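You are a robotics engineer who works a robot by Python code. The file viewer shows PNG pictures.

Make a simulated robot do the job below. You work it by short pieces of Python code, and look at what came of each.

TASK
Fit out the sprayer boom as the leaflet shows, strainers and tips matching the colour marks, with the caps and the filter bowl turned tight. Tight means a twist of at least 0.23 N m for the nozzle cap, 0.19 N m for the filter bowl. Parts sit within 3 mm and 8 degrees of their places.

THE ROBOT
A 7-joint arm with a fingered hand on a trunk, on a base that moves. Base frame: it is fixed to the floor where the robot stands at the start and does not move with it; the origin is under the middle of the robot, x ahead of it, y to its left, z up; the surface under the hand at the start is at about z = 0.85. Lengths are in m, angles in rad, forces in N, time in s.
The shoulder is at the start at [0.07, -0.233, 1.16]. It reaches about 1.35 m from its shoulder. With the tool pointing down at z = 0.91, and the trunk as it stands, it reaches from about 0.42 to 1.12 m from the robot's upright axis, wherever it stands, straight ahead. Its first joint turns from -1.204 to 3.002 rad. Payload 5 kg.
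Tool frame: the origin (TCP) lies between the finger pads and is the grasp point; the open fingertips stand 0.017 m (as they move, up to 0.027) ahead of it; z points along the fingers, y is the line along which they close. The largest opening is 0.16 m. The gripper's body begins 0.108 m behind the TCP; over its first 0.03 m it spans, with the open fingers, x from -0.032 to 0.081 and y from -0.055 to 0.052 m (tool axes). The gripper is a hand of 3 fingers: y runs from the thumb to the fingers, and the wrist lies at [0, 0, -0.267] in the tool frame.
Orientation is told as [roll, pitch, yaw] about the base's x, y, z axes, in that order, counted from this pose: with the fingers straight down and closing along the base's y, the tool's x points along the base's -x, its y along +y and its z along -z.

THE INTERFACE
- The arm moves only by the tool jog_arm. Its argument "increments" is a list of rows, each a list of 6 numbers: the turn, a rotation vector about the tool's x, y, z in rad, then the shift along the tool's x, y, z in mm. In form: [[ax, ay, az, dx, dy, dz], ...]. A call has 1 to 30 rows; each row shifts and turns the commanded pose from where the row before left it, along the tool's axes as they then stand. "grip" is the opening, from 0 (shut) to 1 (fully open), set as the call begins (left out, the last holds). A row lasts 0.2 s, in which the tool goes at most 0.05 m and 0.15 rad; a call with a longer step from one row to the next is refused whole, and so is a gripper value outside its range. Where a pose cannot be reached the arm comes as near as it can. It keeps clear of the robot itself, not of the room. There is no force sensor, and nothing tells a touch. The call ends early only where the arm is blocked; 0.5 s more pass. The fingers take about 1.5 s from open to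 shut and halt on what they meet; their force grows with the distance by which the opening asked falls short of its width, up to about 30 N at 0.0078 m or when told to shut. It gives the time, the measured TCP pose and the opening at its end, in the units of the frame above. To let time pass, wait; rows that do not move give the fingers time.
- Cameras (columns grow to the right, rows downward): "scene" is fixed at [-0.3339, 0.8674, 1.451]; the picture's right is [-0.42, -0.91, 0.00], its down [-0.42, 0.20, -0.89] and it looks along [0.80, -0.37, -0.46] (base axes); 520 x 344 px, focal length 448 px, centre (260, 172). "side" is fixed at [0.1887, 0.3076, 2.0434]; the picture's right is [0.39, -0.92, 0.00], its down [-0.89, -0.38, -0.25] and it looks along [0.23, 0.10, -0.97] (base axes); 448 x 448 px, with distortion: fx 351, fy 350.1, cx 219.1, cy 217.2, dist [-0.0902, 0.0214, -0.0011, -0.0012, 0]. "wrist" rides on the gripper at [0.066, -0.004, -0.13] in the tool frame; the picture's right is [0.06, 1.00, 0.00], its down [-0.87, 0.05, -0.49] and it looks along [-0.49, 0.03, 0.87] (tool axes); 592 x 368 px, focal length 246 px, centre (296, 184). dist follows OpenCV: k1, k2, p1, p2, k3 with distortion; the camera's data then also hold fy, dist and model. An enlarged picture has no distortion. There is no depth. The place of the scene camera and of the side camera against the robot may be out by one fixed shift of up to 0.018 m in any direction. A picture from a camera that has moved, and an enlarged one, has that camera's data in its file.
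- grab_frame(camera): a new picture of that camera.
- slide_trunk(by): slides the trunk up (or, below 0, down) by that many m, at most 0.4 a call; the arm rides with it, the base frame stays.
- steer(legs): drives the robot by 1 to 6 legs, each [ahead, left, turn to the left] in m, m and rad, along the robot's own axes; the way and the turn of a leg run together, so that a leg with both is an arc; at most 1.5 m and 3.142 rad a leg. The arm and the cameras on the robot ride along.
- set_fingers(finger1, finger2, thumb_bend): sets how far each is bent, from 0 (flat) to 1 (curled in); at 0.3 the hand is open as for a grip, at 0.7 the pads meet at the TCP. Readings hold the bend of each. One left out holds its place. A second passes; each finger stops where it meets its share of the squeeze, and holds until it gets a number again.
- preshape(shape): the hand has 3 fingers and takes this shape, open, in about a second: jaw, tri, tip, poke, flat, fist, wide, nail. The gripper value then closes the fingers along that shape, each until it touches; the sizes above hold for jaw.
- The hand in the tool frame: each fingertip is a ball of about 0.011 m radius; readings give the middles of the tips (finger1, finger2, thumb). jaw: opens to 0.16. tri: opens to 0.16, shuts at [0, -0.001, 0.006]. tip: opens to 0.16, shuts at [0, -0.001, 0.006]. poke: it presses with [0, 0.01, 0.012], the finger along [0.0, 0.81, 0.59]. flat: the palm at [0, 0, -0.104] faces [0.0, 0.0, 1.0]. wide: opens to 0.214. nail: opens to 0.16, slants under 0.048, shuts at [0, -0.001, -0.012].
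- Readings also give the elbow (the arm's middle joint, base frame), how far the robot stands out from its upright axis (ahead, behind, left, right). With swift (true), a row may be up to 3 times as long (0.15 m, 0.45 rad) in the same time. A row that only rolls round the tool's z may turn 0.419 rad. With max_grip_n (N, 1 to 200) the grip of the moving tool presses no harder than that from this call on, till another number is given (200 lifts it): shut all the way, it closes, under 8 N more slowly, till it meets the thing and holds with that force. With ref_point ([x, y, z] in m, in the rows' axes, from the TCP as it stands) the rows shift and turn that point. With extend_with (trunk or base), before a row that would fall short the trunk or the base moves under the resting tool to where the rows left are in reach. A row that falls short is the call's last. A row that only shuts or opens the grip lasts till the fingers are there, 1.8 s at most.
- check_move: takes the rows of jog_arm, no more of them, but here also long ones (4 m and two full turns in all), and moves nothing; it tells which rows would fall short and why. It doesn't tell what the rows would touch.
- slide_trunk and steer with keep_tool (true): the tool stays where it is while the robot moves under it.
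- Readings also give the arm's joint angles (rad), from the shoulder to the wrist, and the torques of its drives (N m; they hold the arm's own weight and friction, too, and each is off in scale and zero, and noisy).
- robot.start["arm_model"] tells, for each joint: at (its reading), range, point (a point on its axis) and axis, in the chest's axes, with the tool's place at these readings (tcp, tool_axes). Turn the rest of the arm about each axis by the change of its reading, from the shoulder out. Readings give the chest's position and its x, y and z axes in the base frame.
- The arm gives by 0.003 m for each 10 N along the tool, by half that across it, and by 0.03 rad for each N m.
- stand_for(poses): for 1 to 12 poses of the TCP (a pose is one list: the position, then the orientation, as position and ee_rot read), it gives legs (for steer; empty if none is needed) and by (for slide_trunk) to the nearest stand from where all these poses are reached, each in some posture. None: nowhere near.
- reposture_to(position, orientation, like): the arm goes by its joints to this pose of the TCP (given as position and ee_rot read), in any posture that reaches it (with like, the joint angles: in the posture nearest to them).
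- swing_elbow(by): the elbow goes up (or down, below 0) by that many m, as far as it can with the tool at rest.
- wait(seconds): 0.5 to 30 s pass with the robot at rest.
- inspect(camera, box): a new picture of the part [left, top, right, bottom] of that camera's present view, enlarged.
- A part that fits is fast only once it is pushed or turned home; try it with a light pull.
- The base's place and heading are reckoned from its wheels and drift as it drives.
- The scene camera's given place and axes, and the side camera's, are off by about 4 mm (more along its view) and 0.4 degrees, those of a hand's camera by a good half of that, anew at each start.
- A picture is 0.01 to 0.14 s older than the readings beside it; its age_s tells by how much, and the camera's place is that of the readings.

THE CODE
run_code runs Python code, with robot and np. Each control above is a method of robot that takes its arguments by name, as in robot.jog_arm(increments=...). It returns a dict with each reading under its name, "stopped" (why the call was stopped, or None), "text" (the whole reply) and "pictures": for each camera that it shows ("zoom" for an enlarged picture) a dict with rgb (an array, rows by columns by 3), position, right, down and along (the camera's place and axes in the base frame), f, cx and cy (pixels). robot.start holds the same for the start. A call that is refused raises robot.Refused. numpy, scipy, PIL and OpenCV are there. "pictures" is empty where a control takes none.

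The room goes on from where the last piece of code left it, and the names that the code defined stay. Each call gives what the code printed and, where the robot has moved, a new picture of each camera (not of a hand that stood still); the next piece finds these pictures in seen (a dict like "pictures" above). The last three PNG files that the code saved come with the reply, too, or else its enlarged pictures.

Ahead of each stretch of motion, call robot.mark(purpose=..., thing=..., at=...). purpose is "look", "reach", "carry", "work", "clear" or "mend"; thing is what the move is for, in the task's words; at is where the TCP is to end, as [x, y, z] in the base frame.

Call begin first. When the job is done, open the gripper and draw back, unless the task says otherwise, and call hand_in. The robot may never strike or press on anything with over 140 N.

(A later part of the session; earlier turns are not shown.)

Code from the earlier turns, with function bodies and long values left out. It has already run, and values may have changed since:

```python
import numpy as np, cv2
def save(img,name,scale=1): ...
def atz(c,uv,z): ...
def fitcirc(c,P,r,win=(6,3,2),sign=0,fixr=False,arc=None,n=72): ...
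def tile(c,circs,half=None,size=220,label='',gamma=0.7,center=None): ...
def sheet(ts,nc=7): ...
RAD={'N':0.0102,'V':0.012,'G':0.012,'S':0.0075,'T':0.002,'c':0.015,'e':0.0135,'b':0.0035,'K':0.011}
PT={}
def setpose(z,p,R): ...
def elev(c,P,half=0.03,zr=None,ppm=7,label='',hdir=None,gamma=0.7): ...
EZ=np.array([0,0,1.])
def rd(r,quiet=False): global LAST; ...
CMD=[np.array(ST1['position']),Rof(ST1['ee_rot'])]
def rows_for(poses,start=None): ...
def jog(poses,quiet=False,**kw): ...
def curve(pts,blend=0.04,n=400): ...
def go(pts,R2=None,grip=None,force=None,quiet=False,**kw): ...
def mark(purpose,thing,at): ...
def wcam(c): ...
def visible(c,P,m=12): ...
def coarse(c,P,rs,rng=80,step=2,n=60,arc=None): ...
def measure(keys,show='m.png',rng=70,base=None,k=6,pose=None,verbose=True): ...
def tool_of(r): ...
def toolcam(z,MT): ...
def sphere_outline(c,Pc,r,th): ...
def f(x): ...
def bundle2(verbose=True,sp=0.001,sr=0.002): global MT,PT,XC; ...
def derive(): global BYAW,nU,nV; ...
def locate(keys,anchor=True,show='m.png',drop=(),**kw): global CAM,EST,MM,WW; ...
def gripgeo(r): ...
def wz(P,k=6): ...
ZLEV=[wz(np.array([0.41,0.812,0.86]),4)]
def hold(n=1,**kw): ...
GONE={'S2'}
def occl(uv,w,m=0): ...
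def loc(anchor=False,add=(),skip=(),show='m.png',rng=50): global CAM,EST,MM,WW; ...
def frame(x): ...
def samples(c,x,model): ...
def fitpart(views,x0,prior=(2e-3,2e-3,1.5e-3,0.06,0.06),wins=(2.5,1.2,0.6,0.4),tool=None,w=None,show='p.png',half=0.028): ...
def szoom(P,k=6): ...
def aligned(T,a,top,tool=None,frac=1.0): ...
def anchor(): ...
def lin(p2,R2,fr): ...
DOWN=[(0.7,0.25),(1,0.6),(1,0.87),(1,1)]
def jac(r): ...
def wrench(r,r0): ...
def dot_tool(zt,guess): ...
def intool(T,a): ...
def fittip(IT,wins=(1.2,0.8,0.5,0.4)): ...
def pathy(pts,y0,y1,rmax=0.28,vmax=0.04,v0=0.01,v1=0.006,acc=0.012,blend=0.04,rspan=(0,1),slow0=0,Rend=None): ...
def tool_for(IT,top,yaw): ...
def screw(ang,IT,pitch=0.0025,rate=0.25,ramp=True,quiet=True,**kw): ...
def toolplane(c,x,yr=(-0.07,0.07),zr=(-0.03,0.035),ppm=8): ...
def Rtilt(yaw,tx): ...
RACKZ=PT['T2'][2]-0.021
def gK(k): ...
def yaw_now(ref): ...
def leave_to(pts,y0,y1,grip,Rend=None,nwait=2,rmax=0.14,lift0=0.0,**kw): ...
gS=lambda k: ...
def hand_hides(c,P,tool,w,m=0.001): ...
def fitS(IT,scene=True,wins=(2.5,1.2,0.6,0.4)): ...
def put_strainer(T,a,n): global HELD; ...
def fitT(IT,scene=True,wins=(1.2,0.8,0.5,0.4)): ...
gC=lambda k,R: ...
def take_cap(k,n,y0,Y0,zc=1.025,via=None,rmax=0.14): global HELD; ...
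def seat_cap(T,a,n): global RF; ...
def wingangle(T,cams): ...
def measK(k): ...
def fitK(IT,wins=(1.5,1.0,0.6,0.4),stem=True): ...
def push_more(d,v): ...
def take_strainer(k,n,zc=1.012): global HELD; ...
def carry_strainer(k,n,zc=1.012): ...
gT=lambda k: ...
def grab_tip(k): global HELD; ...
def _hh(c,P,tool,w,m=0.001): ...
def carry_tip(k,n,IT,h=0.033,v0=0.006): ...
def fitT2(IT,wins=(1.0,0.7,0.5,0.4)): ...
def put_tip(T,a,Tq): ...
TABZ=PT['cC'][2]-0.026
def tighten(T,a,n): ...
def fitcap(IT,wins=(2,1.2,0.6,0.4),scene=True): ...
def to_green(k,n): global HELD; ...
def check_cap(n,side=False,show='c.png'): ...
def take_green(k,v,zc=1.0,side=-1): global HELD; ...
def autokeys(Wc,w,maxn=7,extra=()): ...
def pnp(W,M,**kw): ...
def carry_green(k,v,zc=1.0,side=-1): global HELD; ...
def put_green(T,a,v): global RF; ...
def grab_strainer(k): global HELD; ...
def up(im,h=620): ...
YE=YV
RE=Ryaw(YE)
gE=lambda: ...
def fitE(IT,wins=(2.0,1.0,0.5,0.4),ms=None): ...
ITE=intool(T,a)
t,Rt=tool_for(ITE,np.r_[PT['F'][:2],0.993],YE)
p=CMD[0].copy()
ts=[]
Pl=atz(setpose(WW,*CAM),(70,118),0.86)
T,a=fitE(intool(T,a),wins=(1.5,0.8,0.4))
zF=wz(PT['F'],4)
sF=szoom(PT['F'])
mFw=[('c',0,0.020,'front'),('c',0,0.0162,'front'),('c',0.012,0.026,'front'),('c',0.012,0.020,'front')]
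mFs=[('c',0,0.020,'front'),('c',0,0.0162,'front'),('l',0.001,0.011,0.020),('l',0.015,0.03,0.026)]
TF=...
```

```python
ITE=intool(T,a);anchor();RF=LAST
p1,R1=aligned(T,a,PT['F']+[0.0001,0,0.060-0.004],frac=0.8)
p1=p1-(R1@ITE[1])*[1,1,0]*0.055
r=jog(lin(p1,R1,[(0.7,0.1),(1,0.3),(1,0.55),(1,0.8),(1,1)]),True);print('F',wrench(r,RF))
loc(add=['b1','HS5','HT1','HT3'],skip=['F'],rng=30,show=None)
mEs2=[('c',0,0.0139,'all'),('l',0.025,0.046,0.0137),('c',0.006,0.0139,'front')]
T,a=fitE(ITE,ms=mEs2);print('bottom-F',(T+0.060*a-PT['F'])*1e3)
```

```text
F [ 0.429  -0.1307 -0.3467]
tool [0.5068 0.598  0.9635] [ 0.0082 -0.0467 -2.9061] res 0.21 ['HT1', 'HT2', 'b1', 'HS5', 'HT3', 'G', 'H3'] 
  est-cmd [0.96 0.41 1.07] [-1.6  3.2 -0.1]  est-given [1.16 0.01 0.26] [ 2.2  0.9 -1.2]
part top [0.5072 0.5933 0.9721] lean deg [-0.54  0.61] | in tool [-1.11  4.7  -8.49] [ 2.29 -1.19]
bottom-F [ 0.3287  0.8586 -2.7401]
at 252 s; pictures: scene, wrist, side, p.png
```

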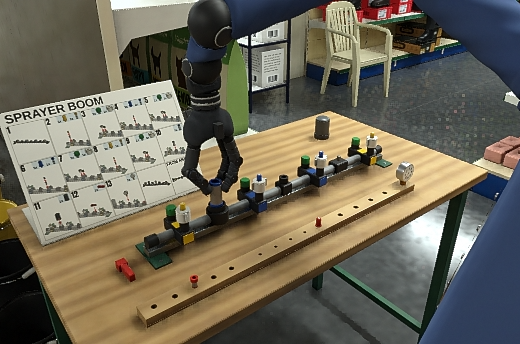

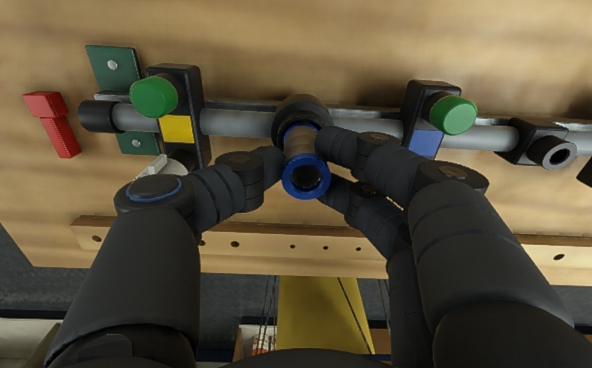

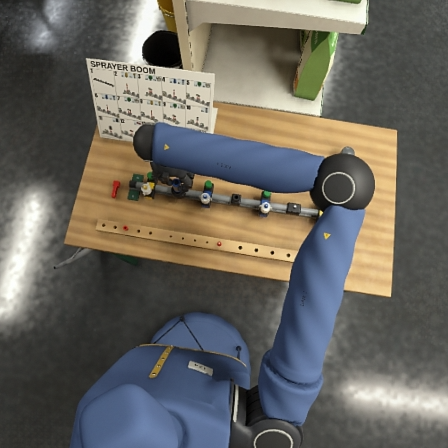

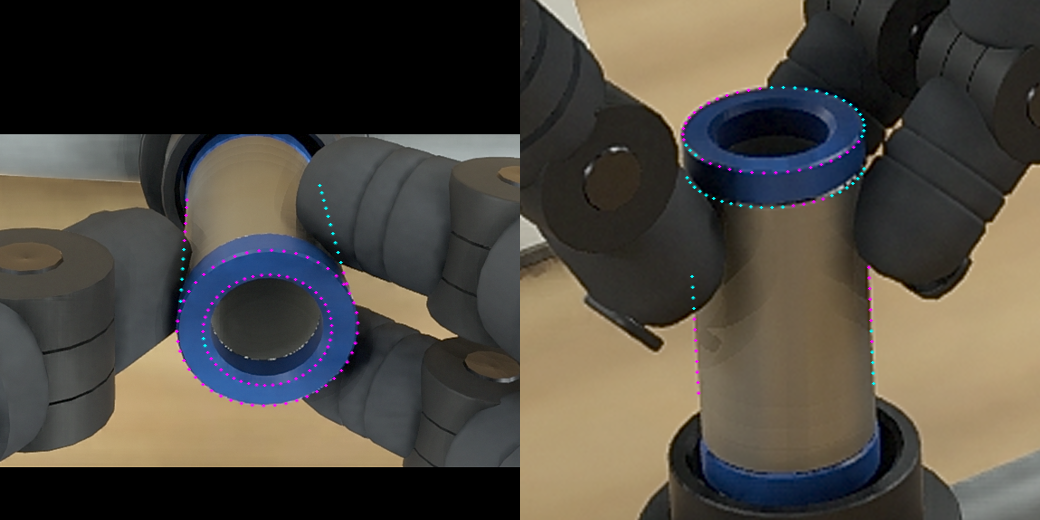

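```python
ITE=intool(T,a);anchor();RF=LAST;ZLEV.append(wz(Pl,4))
p1=CMD[0]+[-0.0005,-0.0004,-0.0093-0.003]
r=jog(lin(p1,CMD[1],[(0.6,0.35),(1,0.7),(1,0.9),(1,1)]),True);print('F',wrench(r,RF))
loc(add=['b1','HS5','HT1','HT3'],skip=['F'],rng=30,show=None)
mEs2=[('c',0,0.0139,'all'),('l',0.025,0.042,0.0137),('c',0.006,0.0139,'front')]
T,a=fitE(ITE,ms=mEs2);print('bottom-F',(T+0.060*a-PT['F'])*1e3)
```

```text
F [-0.608 -0.265 -3.144]
tool [0.5062 0.5978 0.9526] [ 0.0085 -0.0436 -2.906 ] res 0.07 ['HT1', 'HT2', 'b1', 'HS5', 'HT3', 'H3'] 
  est-cmd [-0.09  0.18  1.37] [ 0.4 -3.1  0.1]  est-given [ 0.56 -0.5   1.01] [2.6 0.5 0.3]
part top [0.5063 0.5931 0.9612] lean deg [0.04 0.93] | in tool [-1.37  4.68 -8.53] [ 2.75 -1.39]
bottom-F [  0.0593   0.9375 -13.6178]
at 253 s; pictures: scene, wrist, side, p.png
```

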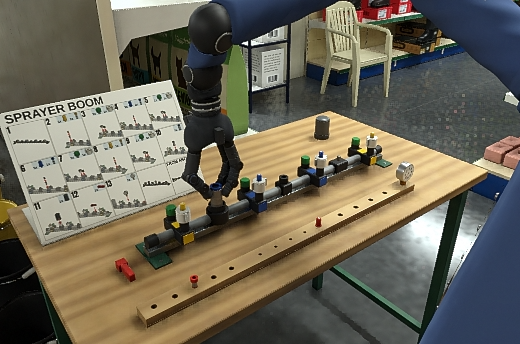

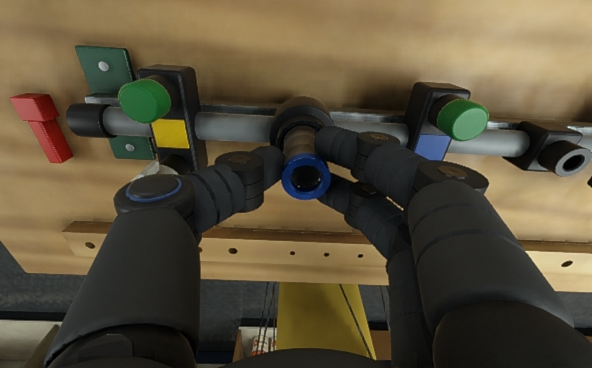

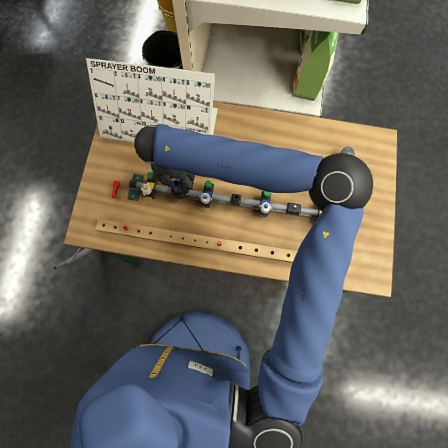

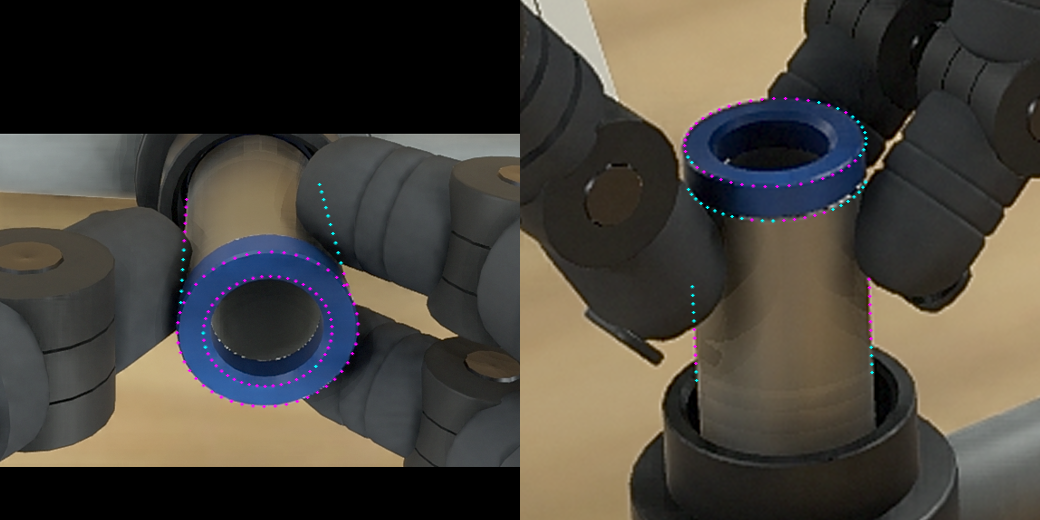

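```python
ITE=intool(T,a);z0=T[2]
mark('work','filter element',CMD[0]-[0,0,0.003])
r=jog(lin(CMD[0]-[0,0,0.0035],CMD[1],[(1,0.6),(1,1)]),True);print('F',wrench(r,RF))
loc(add=['b1','HS5','HT1','HT3'],skip=['F'],rng=30,show=None)
T,a=fitE(ITE,ms=mEs2);print('bottom-F',(T+0.060*a-PT['F'])*1e3)
```

```text
F [ -0.5894   0.6118 -10.3741]
tool [0.5057 0.5981 0.9518] [ 0.0084 -0.043  -2.9063] res 0.07 ['HT1', 'HT2', 'b1', 'HS5', 'HT3', 'H3'] 
  est-cmd [-0.58  0.52  4.08] [ 0.6 -3.6 -0.2]  est-given [0.9 0.2 1.2] [ 2.7 -0.5 -1.2]
part top [0.5057 0.5935 0.961 ] lean deg [0.58 0.55] | in tool [-1.5   4.56 -9.08] [ 3.15 -0.88]
bottom-F [ -0.0091   0.9686 -13.8529]
at 254 s; pictures: scene, wrist, side, p.png
```

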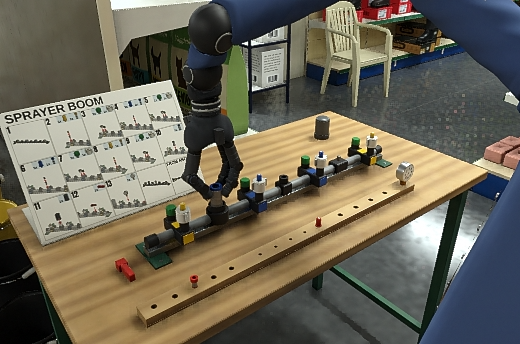

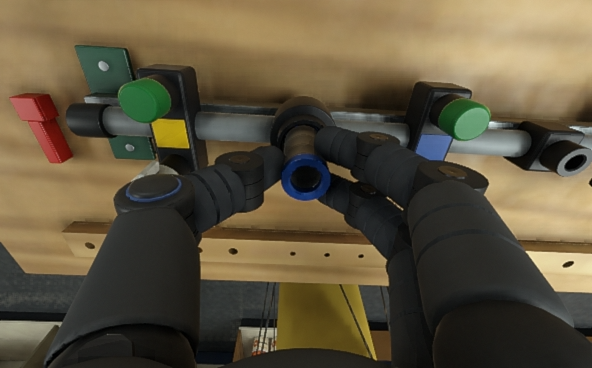

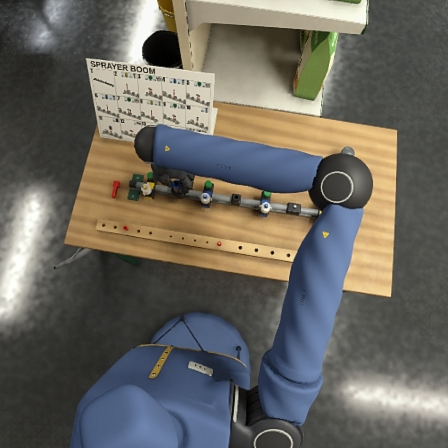

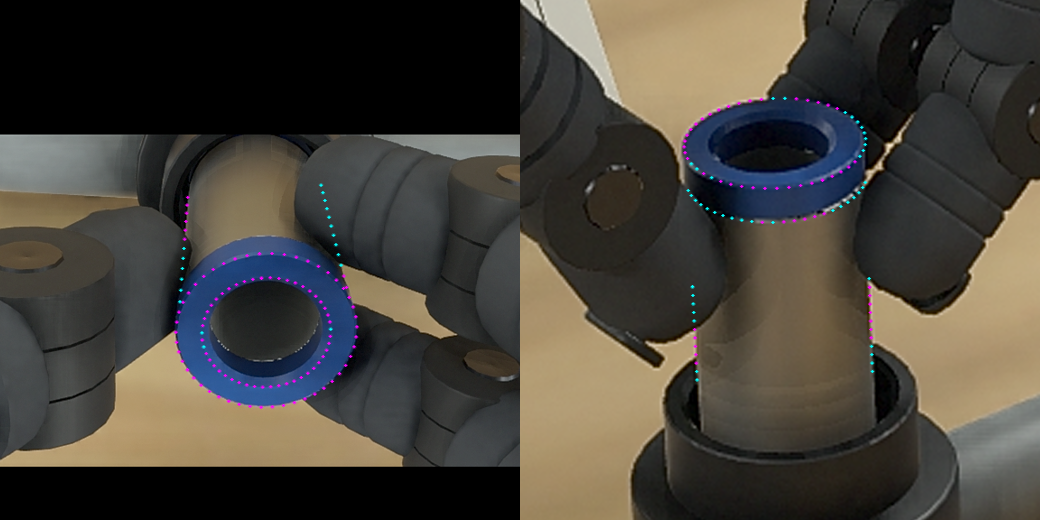

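```python
PT['E']=np.r_[PT['F'][:2],0.961]
gB=lambda:PT['bowl']+[0,0,-0.011]-RE@[0,0.002,0]
g=gB();p=CMD[0].copy()
mark('reach','filter bowl',g)
r=leave_to([np.r_[p[:2],1.025],np.r_[g[:2],1.0],g+[0,0,0.034]],yaw_now(YE),YE,0.40,lift0=0.004,blend=[0.03,0.06],nwait=2,vmax=0.048,v0=0.008,slow0=0.008)
HELD=False;loc(skip=['b3'])
T0=PT['E'];s=szoom(T0-[0,0,0.02])
Te,ae=fitpart([(s,mEs2+[('c',0,0.0099,'all')])],np.r_[T0,0,0],prior=(.3e-3,.3e-3,2e-3,0.03,0.03),wins=(1.5,0.8,0.4),half=0.04,w=0.3);print('element top-F',(Te-PT['F'])*1e3)
save(np.hstack([wz(PT['bowl']-[0,0,0.01],3)['rgb'],cv2.resize(szoom(PT['bowl']-[0,0,0.03])['rgb'],(556,368))]),'b.png')
```

```text
t 258.1 pos [0.8597, 0.0971, 0.9471] rot [0.001, 0.003, -2.909] w 0.064 stopped None
   err [-0.5 -1.   3.6] [-0.3 -3.2 -3.6] q [2.173, 0.616, -2.445, 1.326, -1.203, 0.574, -2.508] tau [50.9, -13.46, 16.78, -7.7, -0.01, -0.18, 0.15]
   tips [[0.0156, 0.0422, 0.0066], [-0.0151, 0.0426, 0.0057], [-0.0009, -0.0444, 0.0053]] [0.54, 0.54, 0.54] chest [-0.1238, 0.2993, 1.1608]
tool [0.8593 0.0978 0.9454] [ 0.0026  0.0032 -2.9085] res 0.0 ['b4'] 
  est-cmd [-0.85 -0.33  1.88] [-1.8 -3.7 -3.1]  est-given [ 0.82  1.09 -1.1 ] [ 0.7 -1.1 -0.5]
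part top [0.5064 0.5935 0.9609] lean deg [-0.58  0.34] | in tool [-228.86 -563.81  -17.77] [-0.66 -0.61]
element top-F [ 0.0462  0.3689 46.1177]
at 258 s; pictures: scene, wrist, side, m.png, p.png, b.png
```

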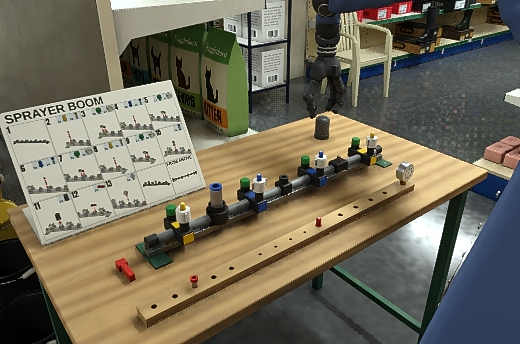

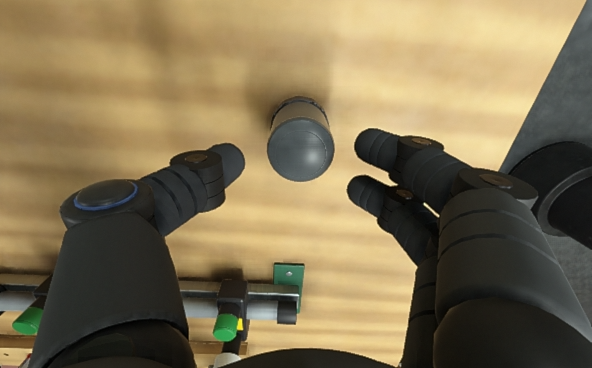

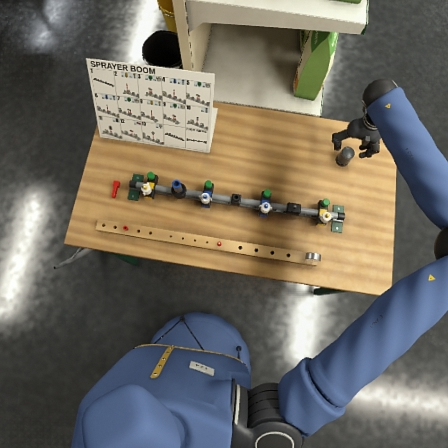

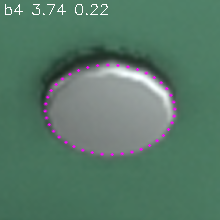

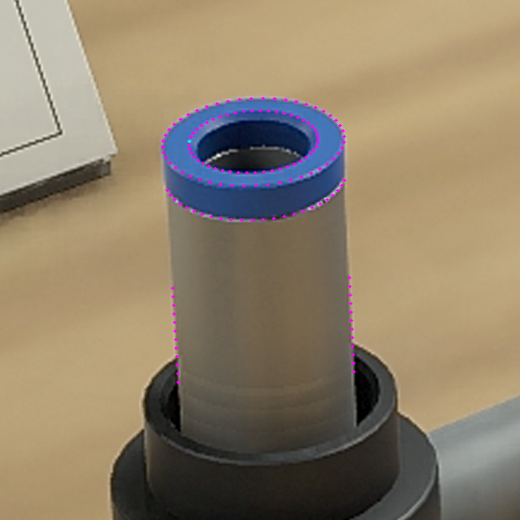

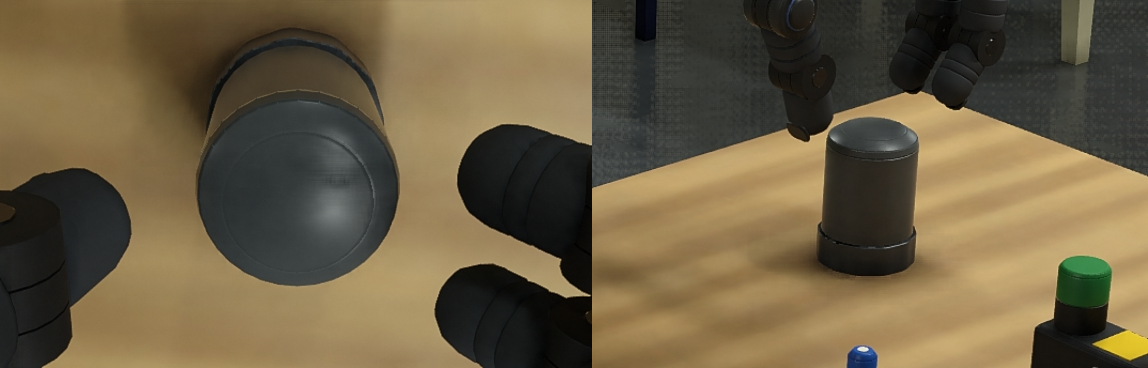

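```python
sB=szoom(PT['bowl']-[0,0,0.035]);zB=wz(PT['bowl']-[0,0,0.015],3)
HB=PT['bowl'][2]-TABZ;print(HB)
mBs=[('l',0.008,0.052,0.0237),('l',0.059,0.070,0.026),('c',HB,0.026,'front')]
mBw=[('c',0.003,0.0237,'back'),('l',0.008,0.04,0.0237),('c',HB,0.026,'front')]
Tb,ab=fitpart([(zB,mBw),(sB,mBs)],np.r_[PT['bowl'],0,0],prior=(3e-3,3e-3,0.5e-3,0.003,0.003),wins=(3,1.5,0.8,0.5),w=0.3,half=0.05);print((Tb-PT['bowl'])*1e3)
save(elev(sB,Tb,half=0.035,zr=(0.835,0.935),ppm=8),'b.png')
```

```text
0.07169968989168396
part top [0.8616 0.0957 0.9211] lean deg [-1.26  0.5 ] | in tool [ 1.69  2.49 24.31] [-1.29 -0.93]
[ 0.9898 -0.4627  0.5821]
at 258 s; pictures: p.png, b.png
```

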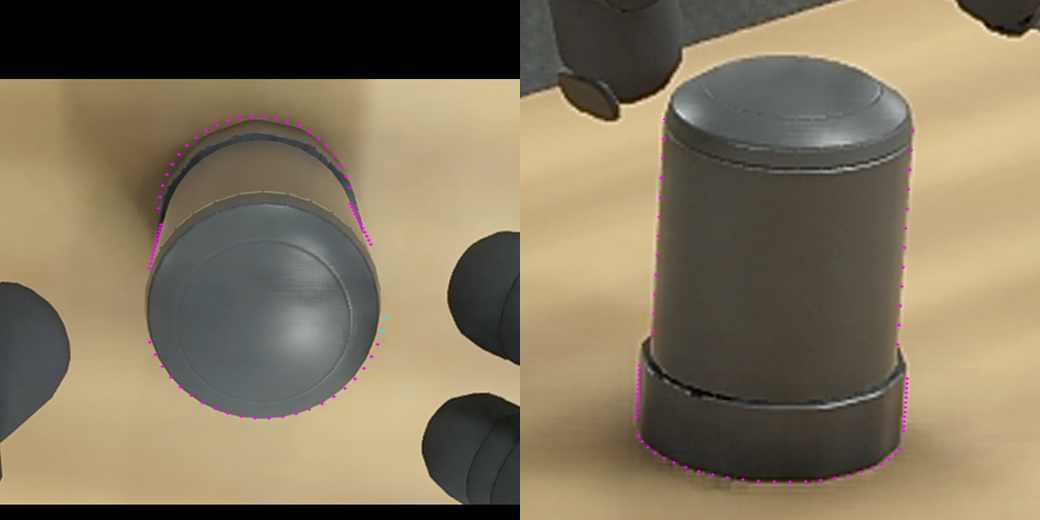

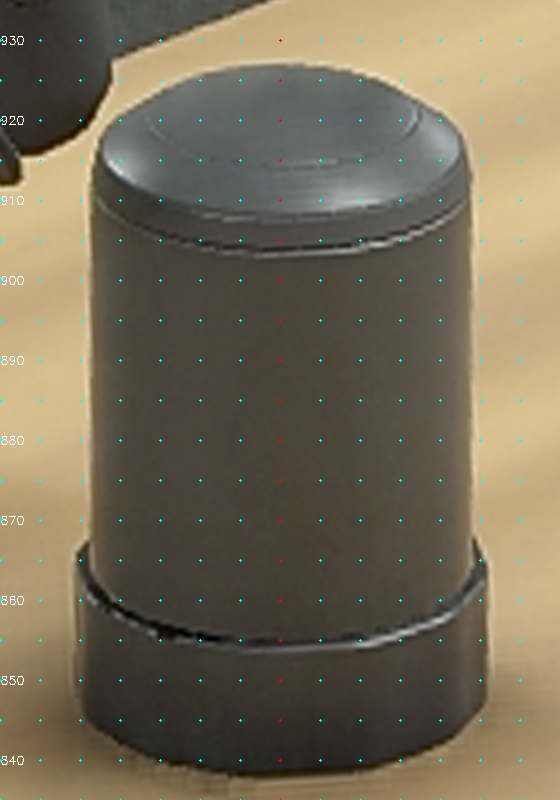

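```python
HB=0.072
mBw=[('c',0,0.0170,'all'),('c',0.0038,0.0231,'back'),('c',0.008,0.0237,'front'),('l',0.012,0.04,0.0237),('c',HB,0.0256,'front')]
mBs=[('c',0,0.0170,'front'),('c',0.008,0.0237,'front'),('l',0.012,0.052,0.0237),('l',0.059,0.070,0.0256),('c',HB,0.0256,'front')]
Tb,ab=fitpart([(zB,mBw),(sB,mBs)],np.r_[Tb,0,0],prior=(3e-3,3e-3,0.5e-3,0.003,0.003),wins=(1.2,0.8,0.5),w=0.3,half=0.05,show='b.png')
PT['bowl']=np.r_[(Tb+ab*0.02)[:2],0.9208]
g=gB();anchor();r0=LAST
r=jog(lin(g,RE,DOWN),True);print('F',wrench(r,r0))
def fitB(IT,wins=(2.0,1.0,0.5,0.4),ms=None,mw=None,prior=(1.5e-3,1.5e-3,1e-3,0.05,0.05)):
    T0=EST[0]+EST[1]@IT[0];a0=EST[1]@IT[1]
    z=wz(T0-[0,0,0.015],3);z['geo']=True
    return fitpart([(z,mw or mBw),(szoom(T0-[0,0,0.04]),ms or mBs)],np.r_[T0,a0[:2]/-a0[2]],prior=prior,wins=wins,w=-1,half=0.05)
loc(skip=['b3'],show=None);T,a=fitB(intool(PT['bowl'],-EZ),prior=(3e-3,3e-3,1e-3,0.005,0.005));e=intool(T,a)[0]*1e3
assert np.abs(e-[0,2,-11]).max()<3
r=hold(1,grip=0,max_grip_n=20);HELD=True
loc(skip=['b3'],show=None);T,a=fitB(intool(T,a))
```

```text
part top [0.8603 0.0959 0.9215] lean deg [0.5  0.08] | in tool [ 0.44  1.97 23.93] [ 0.32 -0.12]
F [0.3283 0.465  0.1347]
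tool [0.8592 0.0977 0.91  ] [ 0.0029  0.0032 -2.9082] res 0.0 ['b4'] 
  est-cmd [-0.81 -0.17  0.25] [-2.1 -3.7 -2.9]  est-given [ 0.55  0.52 -0.81] [ 0.4 -0.7 -0.2]
part top [0.8599 0.0958 0.9213] lean deg [1.28 0.  ] | in tool [  0.25   2.03 -11.22] [1.07 0.13]
t 261.1 pos [0.86, 0.0967, 0.9105] rot [0.001, 0.003, -2.907] w 0.0392 stopped None
   err [-0.  -1.2  0.7] [-0.3 -3.2 -1.6] q [2.107, 0.649, -2.377, 1.332, -1.218, 0.504, -2.51] tau [50.97, -12.62, 17.54, -6.58, -0.02, -0.06, 0.08]
   tips [[0.015, 0.0305, 0.0058], [-0.0154, 0.0309, 0.0059], [-0.0006, -0.03, 0.0041]] [0.6, 0.6, 0.6] chest [-0.1237, 0.2991, 1.1612]
tool [0.8591 0.0978 0.91  ] [ 0.0029  0.0032 -2.908 ] res 0.0 ['b4'] 
  est-cmd [-0.96 -0.07  0.22] [-2.1 -3.8 -2.7]  est-given [ 0.48  0.53 -0.73] [ 0.4 -0.7 -0.2]
part top [0.86   0.095  0.9217] lean deg [1.58 0.88] | in tool [  0.29   2.98 -11.7 ] [ 1.55 -0.65]
at 261 s; pictures: scene, wrist, side, b.png, p.png
```

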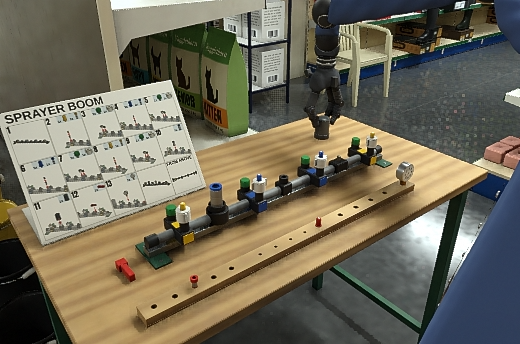

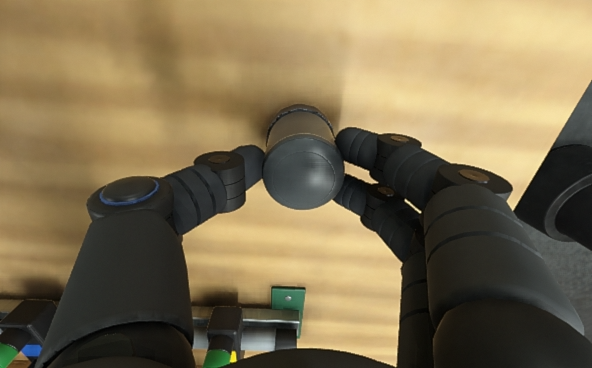

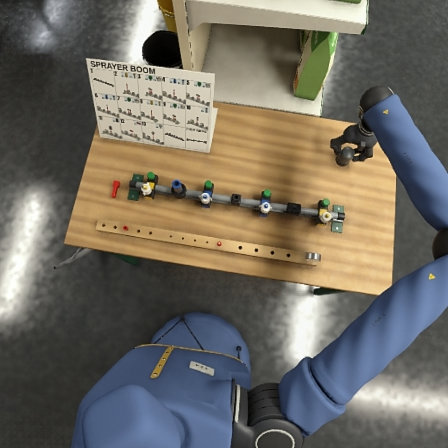

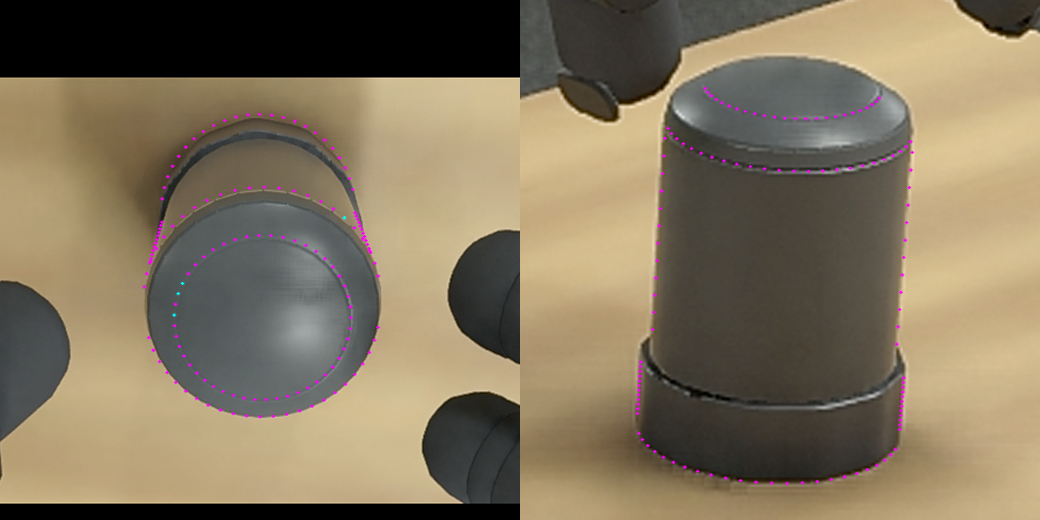

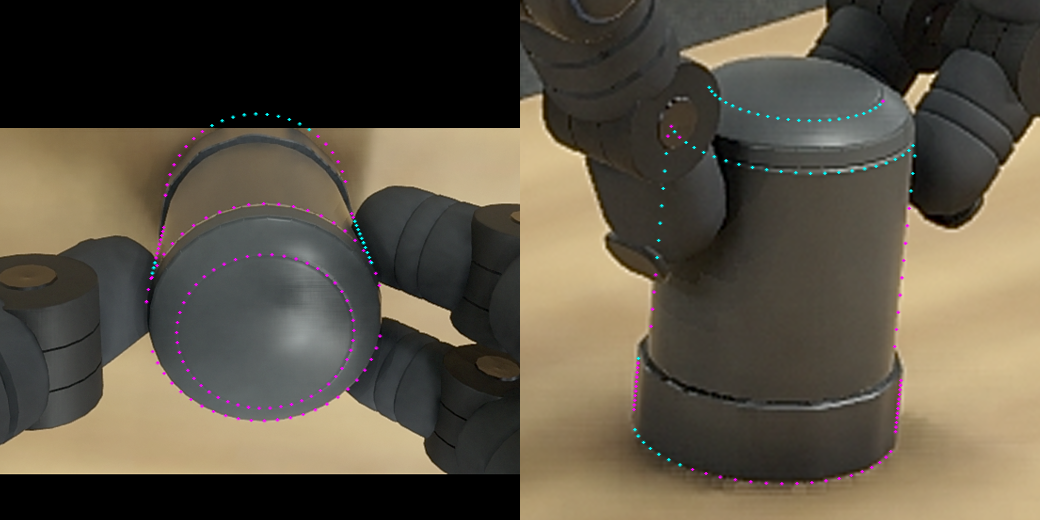

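```python
ITB=intool(T,a);ab_=ITB[1]-[0.018,0,0];ITB=(ITB[0],ab_/np.linalg.norm(ab_));anchor()
YB=4.62
t,Rt=tool_for(ITB,np.r_[PT['F'][:2],0.961+HB+0.012],YB);p=CMD[0].copy()
mark('carry','filter bowl',t)
r=leave_to([np.r_[p[:2],1.05],np.r_[t[:2],1.06],t],YE,YB,None,nwait=0,blend=[0.10,0.025],Rend=Rt,vmax=0.048,rspan=(0.25,0.97))
loc(skip=['F'],rng=40);T,a=fitB(ITB);print('bottom-F',(T+HB*a-PT['F'])*1e3)
```

```text
t 265.3 pos [0.5016, 0.5892, 1.0348] rot [0.009, -0.011, -1.662] w 0.0391 stopped None
   err [-1.8 -3.8  1.5] [-1.7  2.6  1.2] q [2.267, 0.133, -1.983, 1.766, -1.15, 0.609, -2.742] tau [44.05, 6.36, 17.17, -8.13, -0.06, -0.17, 0.06]
   tips [[0.015, 0.0305, 0.0058], [-0.015, 0.0296, 0.0054], [-0.0006, -0.03, 0.0041]] [0.6, 0.6, 0.6] chest [-0.1258, 0.3025, 1.1596]
tool [0.503  0.5898 1.0348] [ 0.0081 -0.0107 -1.6625] res 0.34 ['HT1', 'G', 'HS5', 'HS4', 'T5', 'H1', 'H2'] 
  est-cmd [-0.46 -3.2   1.56] [-1.3  3.4  0.7]  est-given [ 1.01 -0.61  0.1 ] [1.1 2.7 0.5]
part top [0.5059 0.5896 1.0457] lean deg [-0.26 -0.07] | in tool [ -0.01   3.01 -10.89] [ 0.52 -0.72]
bottom-F [-0.7384 -3.5765 58.9175]
at 265 s; pictures: scene, wrist, side, m.png, p.png
```

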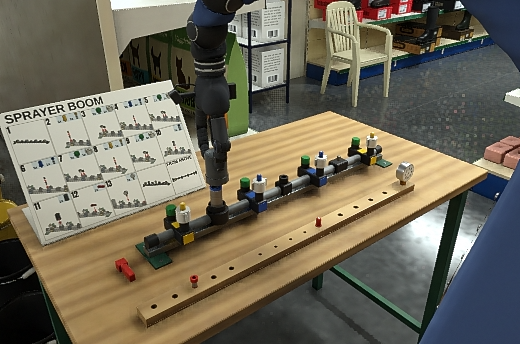

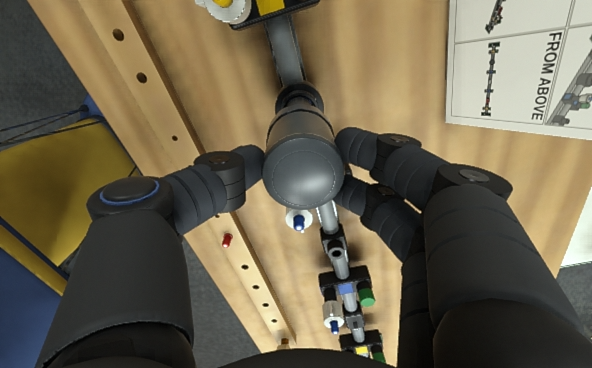

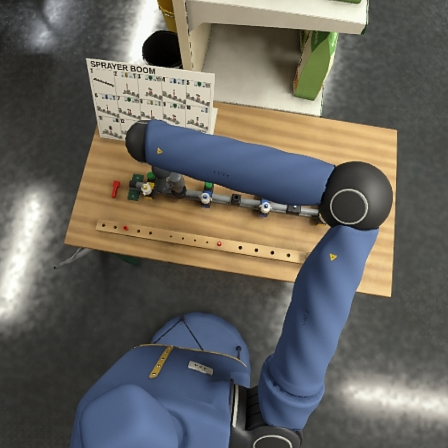

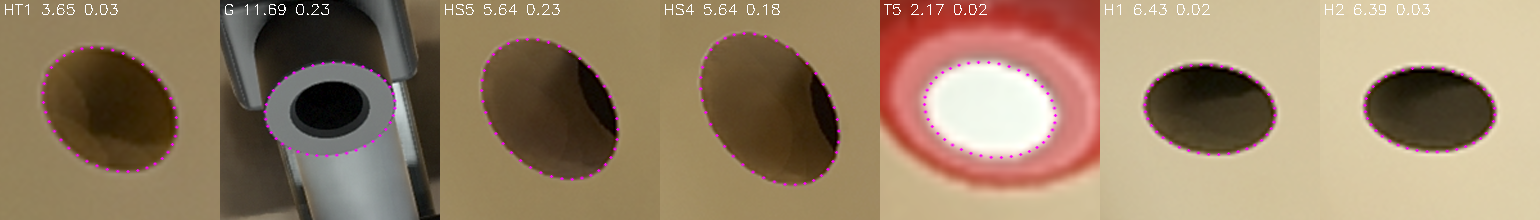

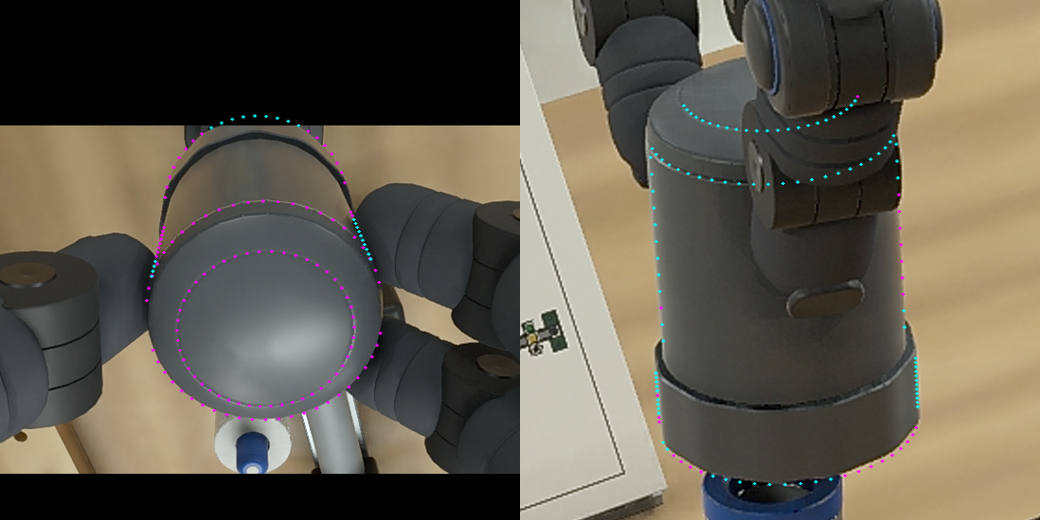

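```python
z=robot.inspect(camera='wrist',box=[440,30,540,130])['pictures']['zoom']['rgb']
save(cv2.resize(np.rot90(z),None,fx=2.2,fy=2.2,interpolation=cv2.INTER_CUBIC),'a.png')
ITB=intool(T,a);anchor();RF=LAST
p1,R1=aligned(T,a,PT['F']+[0,0,HB+0.004],frac=0.6)
r=jog(lin(p1,R1,[(0.7,0.07),(1,0.22),(1,0.45),(1,0.68),(1,0.86),(1,0.96),(1,1)]),True);print('F',wrench(r,RF))
loc(skip=['F'],rng=40,show=None)
def fitB(IT,wins=(2.0,1.0,0.5,0.4),ms=None,mw=None,prior=(1.5e-3,1.5e-3,1e-3,0.05,0.05)):
    T0=EST[0]+EST[1]@IT[0];a0=EST[1]@IT[1]
    z=wz(T0-[0,0,0.02],2.6);z['geo']=True
    s=szoom(T0-[0,0,0.045],5)
    return fitpart([(z,mw or mBw),(s,ms or mBs)],np.r_[T0,a0[:2]/-a0[2]],prior=prior,wins=wins,w=0.3,half=0.05)
mBw=[('c',0,0.0170,'all'),('c',0.0038,0.0231,'back'),('c',0.008,0.0237,'front'),('c',0.057,0.0252,'front')]
mBs=[('l',0.04,0.052,0.0237),('l',0.059,0.070,0.0255),('c',HB,0.0253,'front'),('c',0.057,0.0253,'front')]
T,a=fitB(ITB);print('bottom-F',(T+HB*a-PT['F'])*1e3)
```

```text
F [0.2336 0.444  1.035 ]
tool [0.5041 0.5944 0.9812] [ 0.0088 -0.0025 -1.6631] res 0.29 ['HT1', 'HS5', 'G', 'HS4', 'HT4', 'T5', 'H1'] 
  est-cmd [0.72 1.14 1.29] [ 7.5  1.2 -0.6]  est-given [ 0.11 -1.02  0.11] [-0.3  2.2 -0.5]
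part top [0.5073 0.5946 0.993 ] lean deg [-0.48 -0.42] | in tool [  0.47   3.27 -11.8 ] [-0.32 -0.94]
bottom-F [0.4268 0.9824 6.2052]
at 267 s; pictures: scene, wrist, side, a.png, p.png
```

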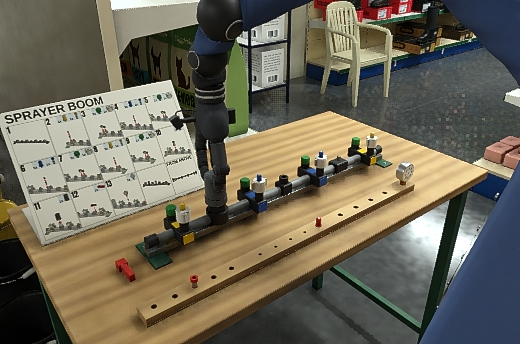

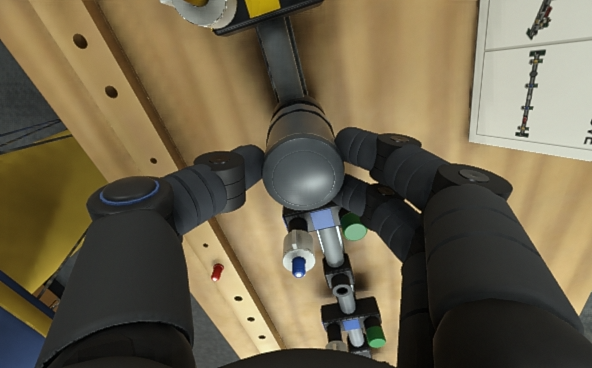

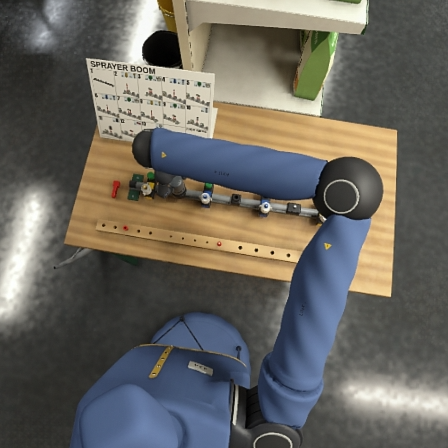

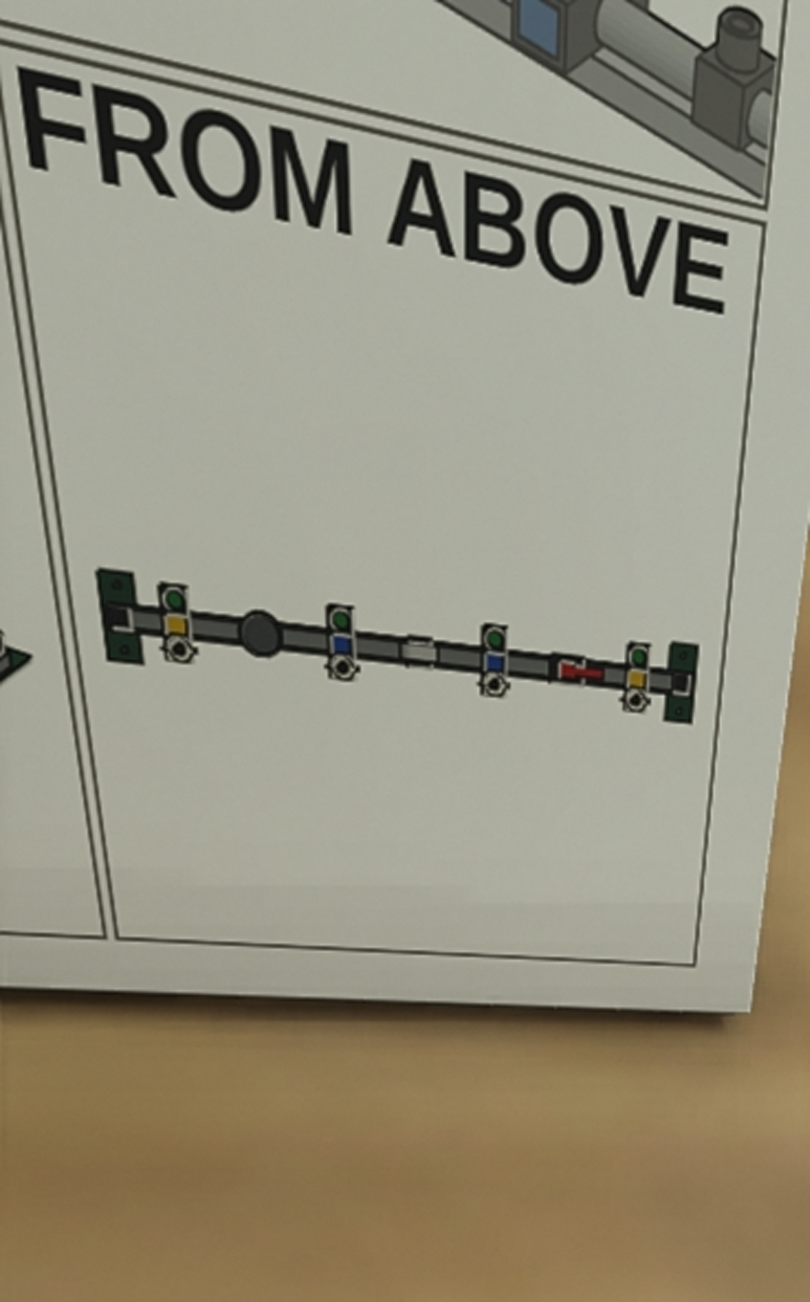

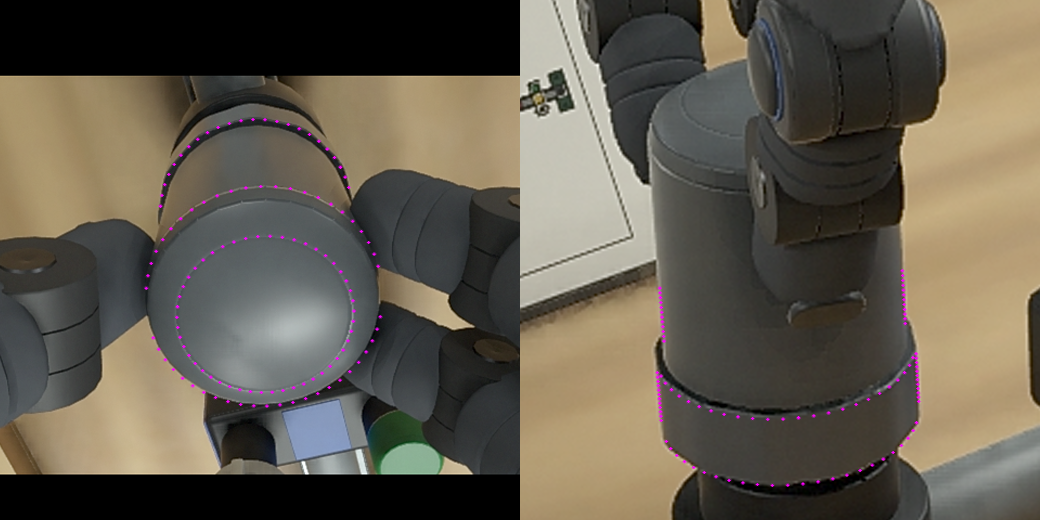

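```python
ITB=intool(T,a);anchor();RF=LAST
p1,R1=aligned(T,a,PT['F']+[0,0,HB-0.0055],frac=0.5)
p1=p1-(R1@ITB[1])*[1,1,0]*0.06
r=jog(lin(p1,R1,[(0.9,0.15),(1,0.42),(1,0.7),(1,0.9),(1,1)]),True);print('F',wrench(r,RF))
loc(skip=['F'],rng=40,show=None);T,a=fitB(ITB,wins=(1.2,0.8,0.4));print('bottom-F',(T+HB*a-PT['F'])*1e3)
```

```text
F [ 1.9202  2.7521 -6.7949]
tool [0.5034 0.5931 0.9709] [ 0.011  -0.0005 -1.6635] res 0.3 ['HT1', 'HS5', 'G', 'HS4', 'HT4', 'T5', 'H1'] 
  est-cmd [-0.01 -0.13  1.37] [-1.9  1.8 -0.4]  est-given [0.34 1.25 0.6 ] [ 1.   2.1 -0.1]
part top [0.5066 0.593  0.9824] lean deg [-0.36  0.04] | in tool [  0.25   3.33 -11.48] [ 0.04 -0.99]
bottom-F [-0.1412 -0.0728 -4.4529]
at 268 s; pictures: scene, wrist, side, p.png
```

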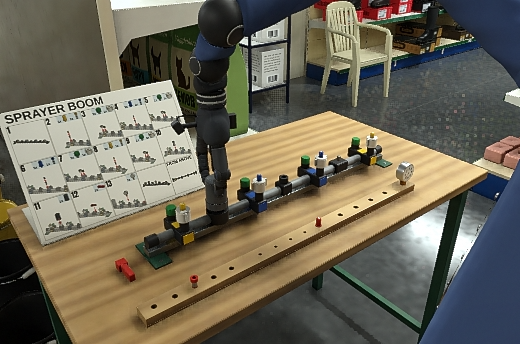

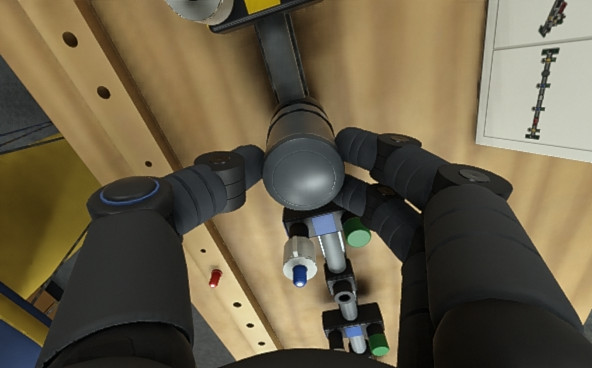

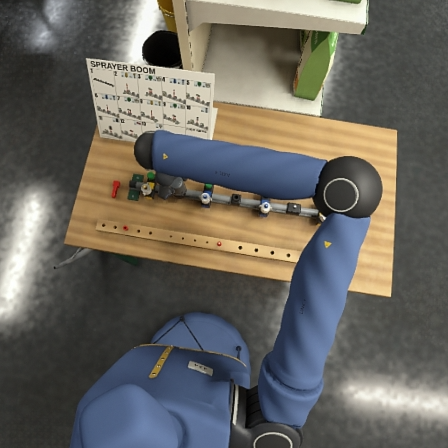

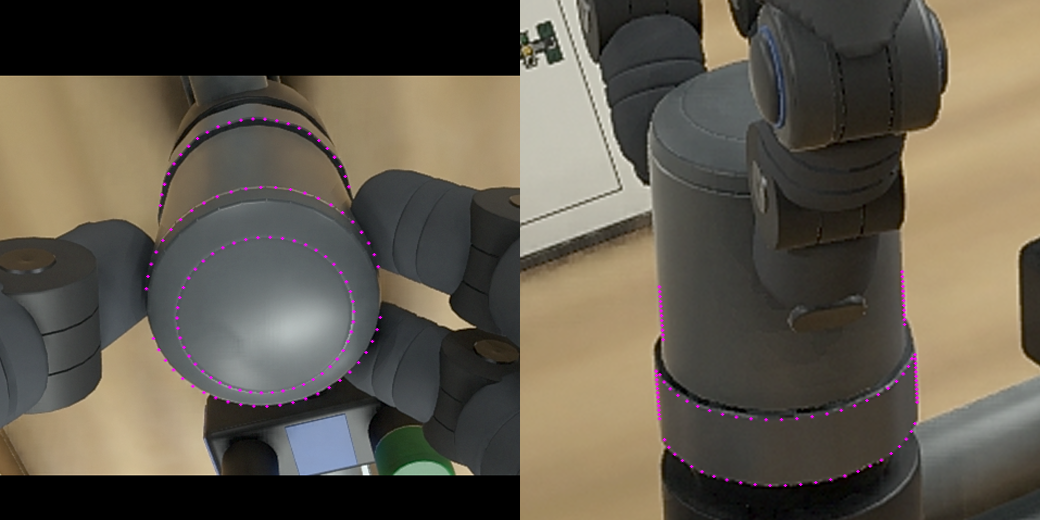

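```python
ITB=intool(T,a);b0=(T+HB*a-PT['F'])[2]*1e3
mark('work','filter bowl',CMD[0]-[0,0,0.005])
r=screw(1.57,ITB,pitch=0.004,rate=0.145,ramp=False)
loc(skip=['F'],rng=40,show=None);T,a=fitB(ITB,wins=(1.5,0.8,0.4));print('bottom-F',(T+HB*a-PT['F'])*1e3)
```

```text
turn 1.57 t 270.8 j7 -1.194 tau7 0.03 F [-0.   2.8 -3.7] w 0.0392 yaw err 0.004 None
tool [0.5064 0.5962 0.9699] [0.0129 0.0003 3.0551] res 0.1 ['HT1', 'HT2', 'HS5', 'HS4', 'S3', 'H1'] 
  est-cmd [-0.25 -0.1   1.44] [-0.2  1.3  5. ]  est-given [1.05 0.44 0.35] [ 4.4 -0.3  0.3]
part top [0.5067 0.5927 0.9816] lean deg [-0.27  0.32] | in tool [  0.57   3.64 -11.67] [-0.32 -1.03]
bottom-F [ 0.0229 -0.0406 -5.1863]
at 271 s; pictures: scene, wrist, side, p.png
```

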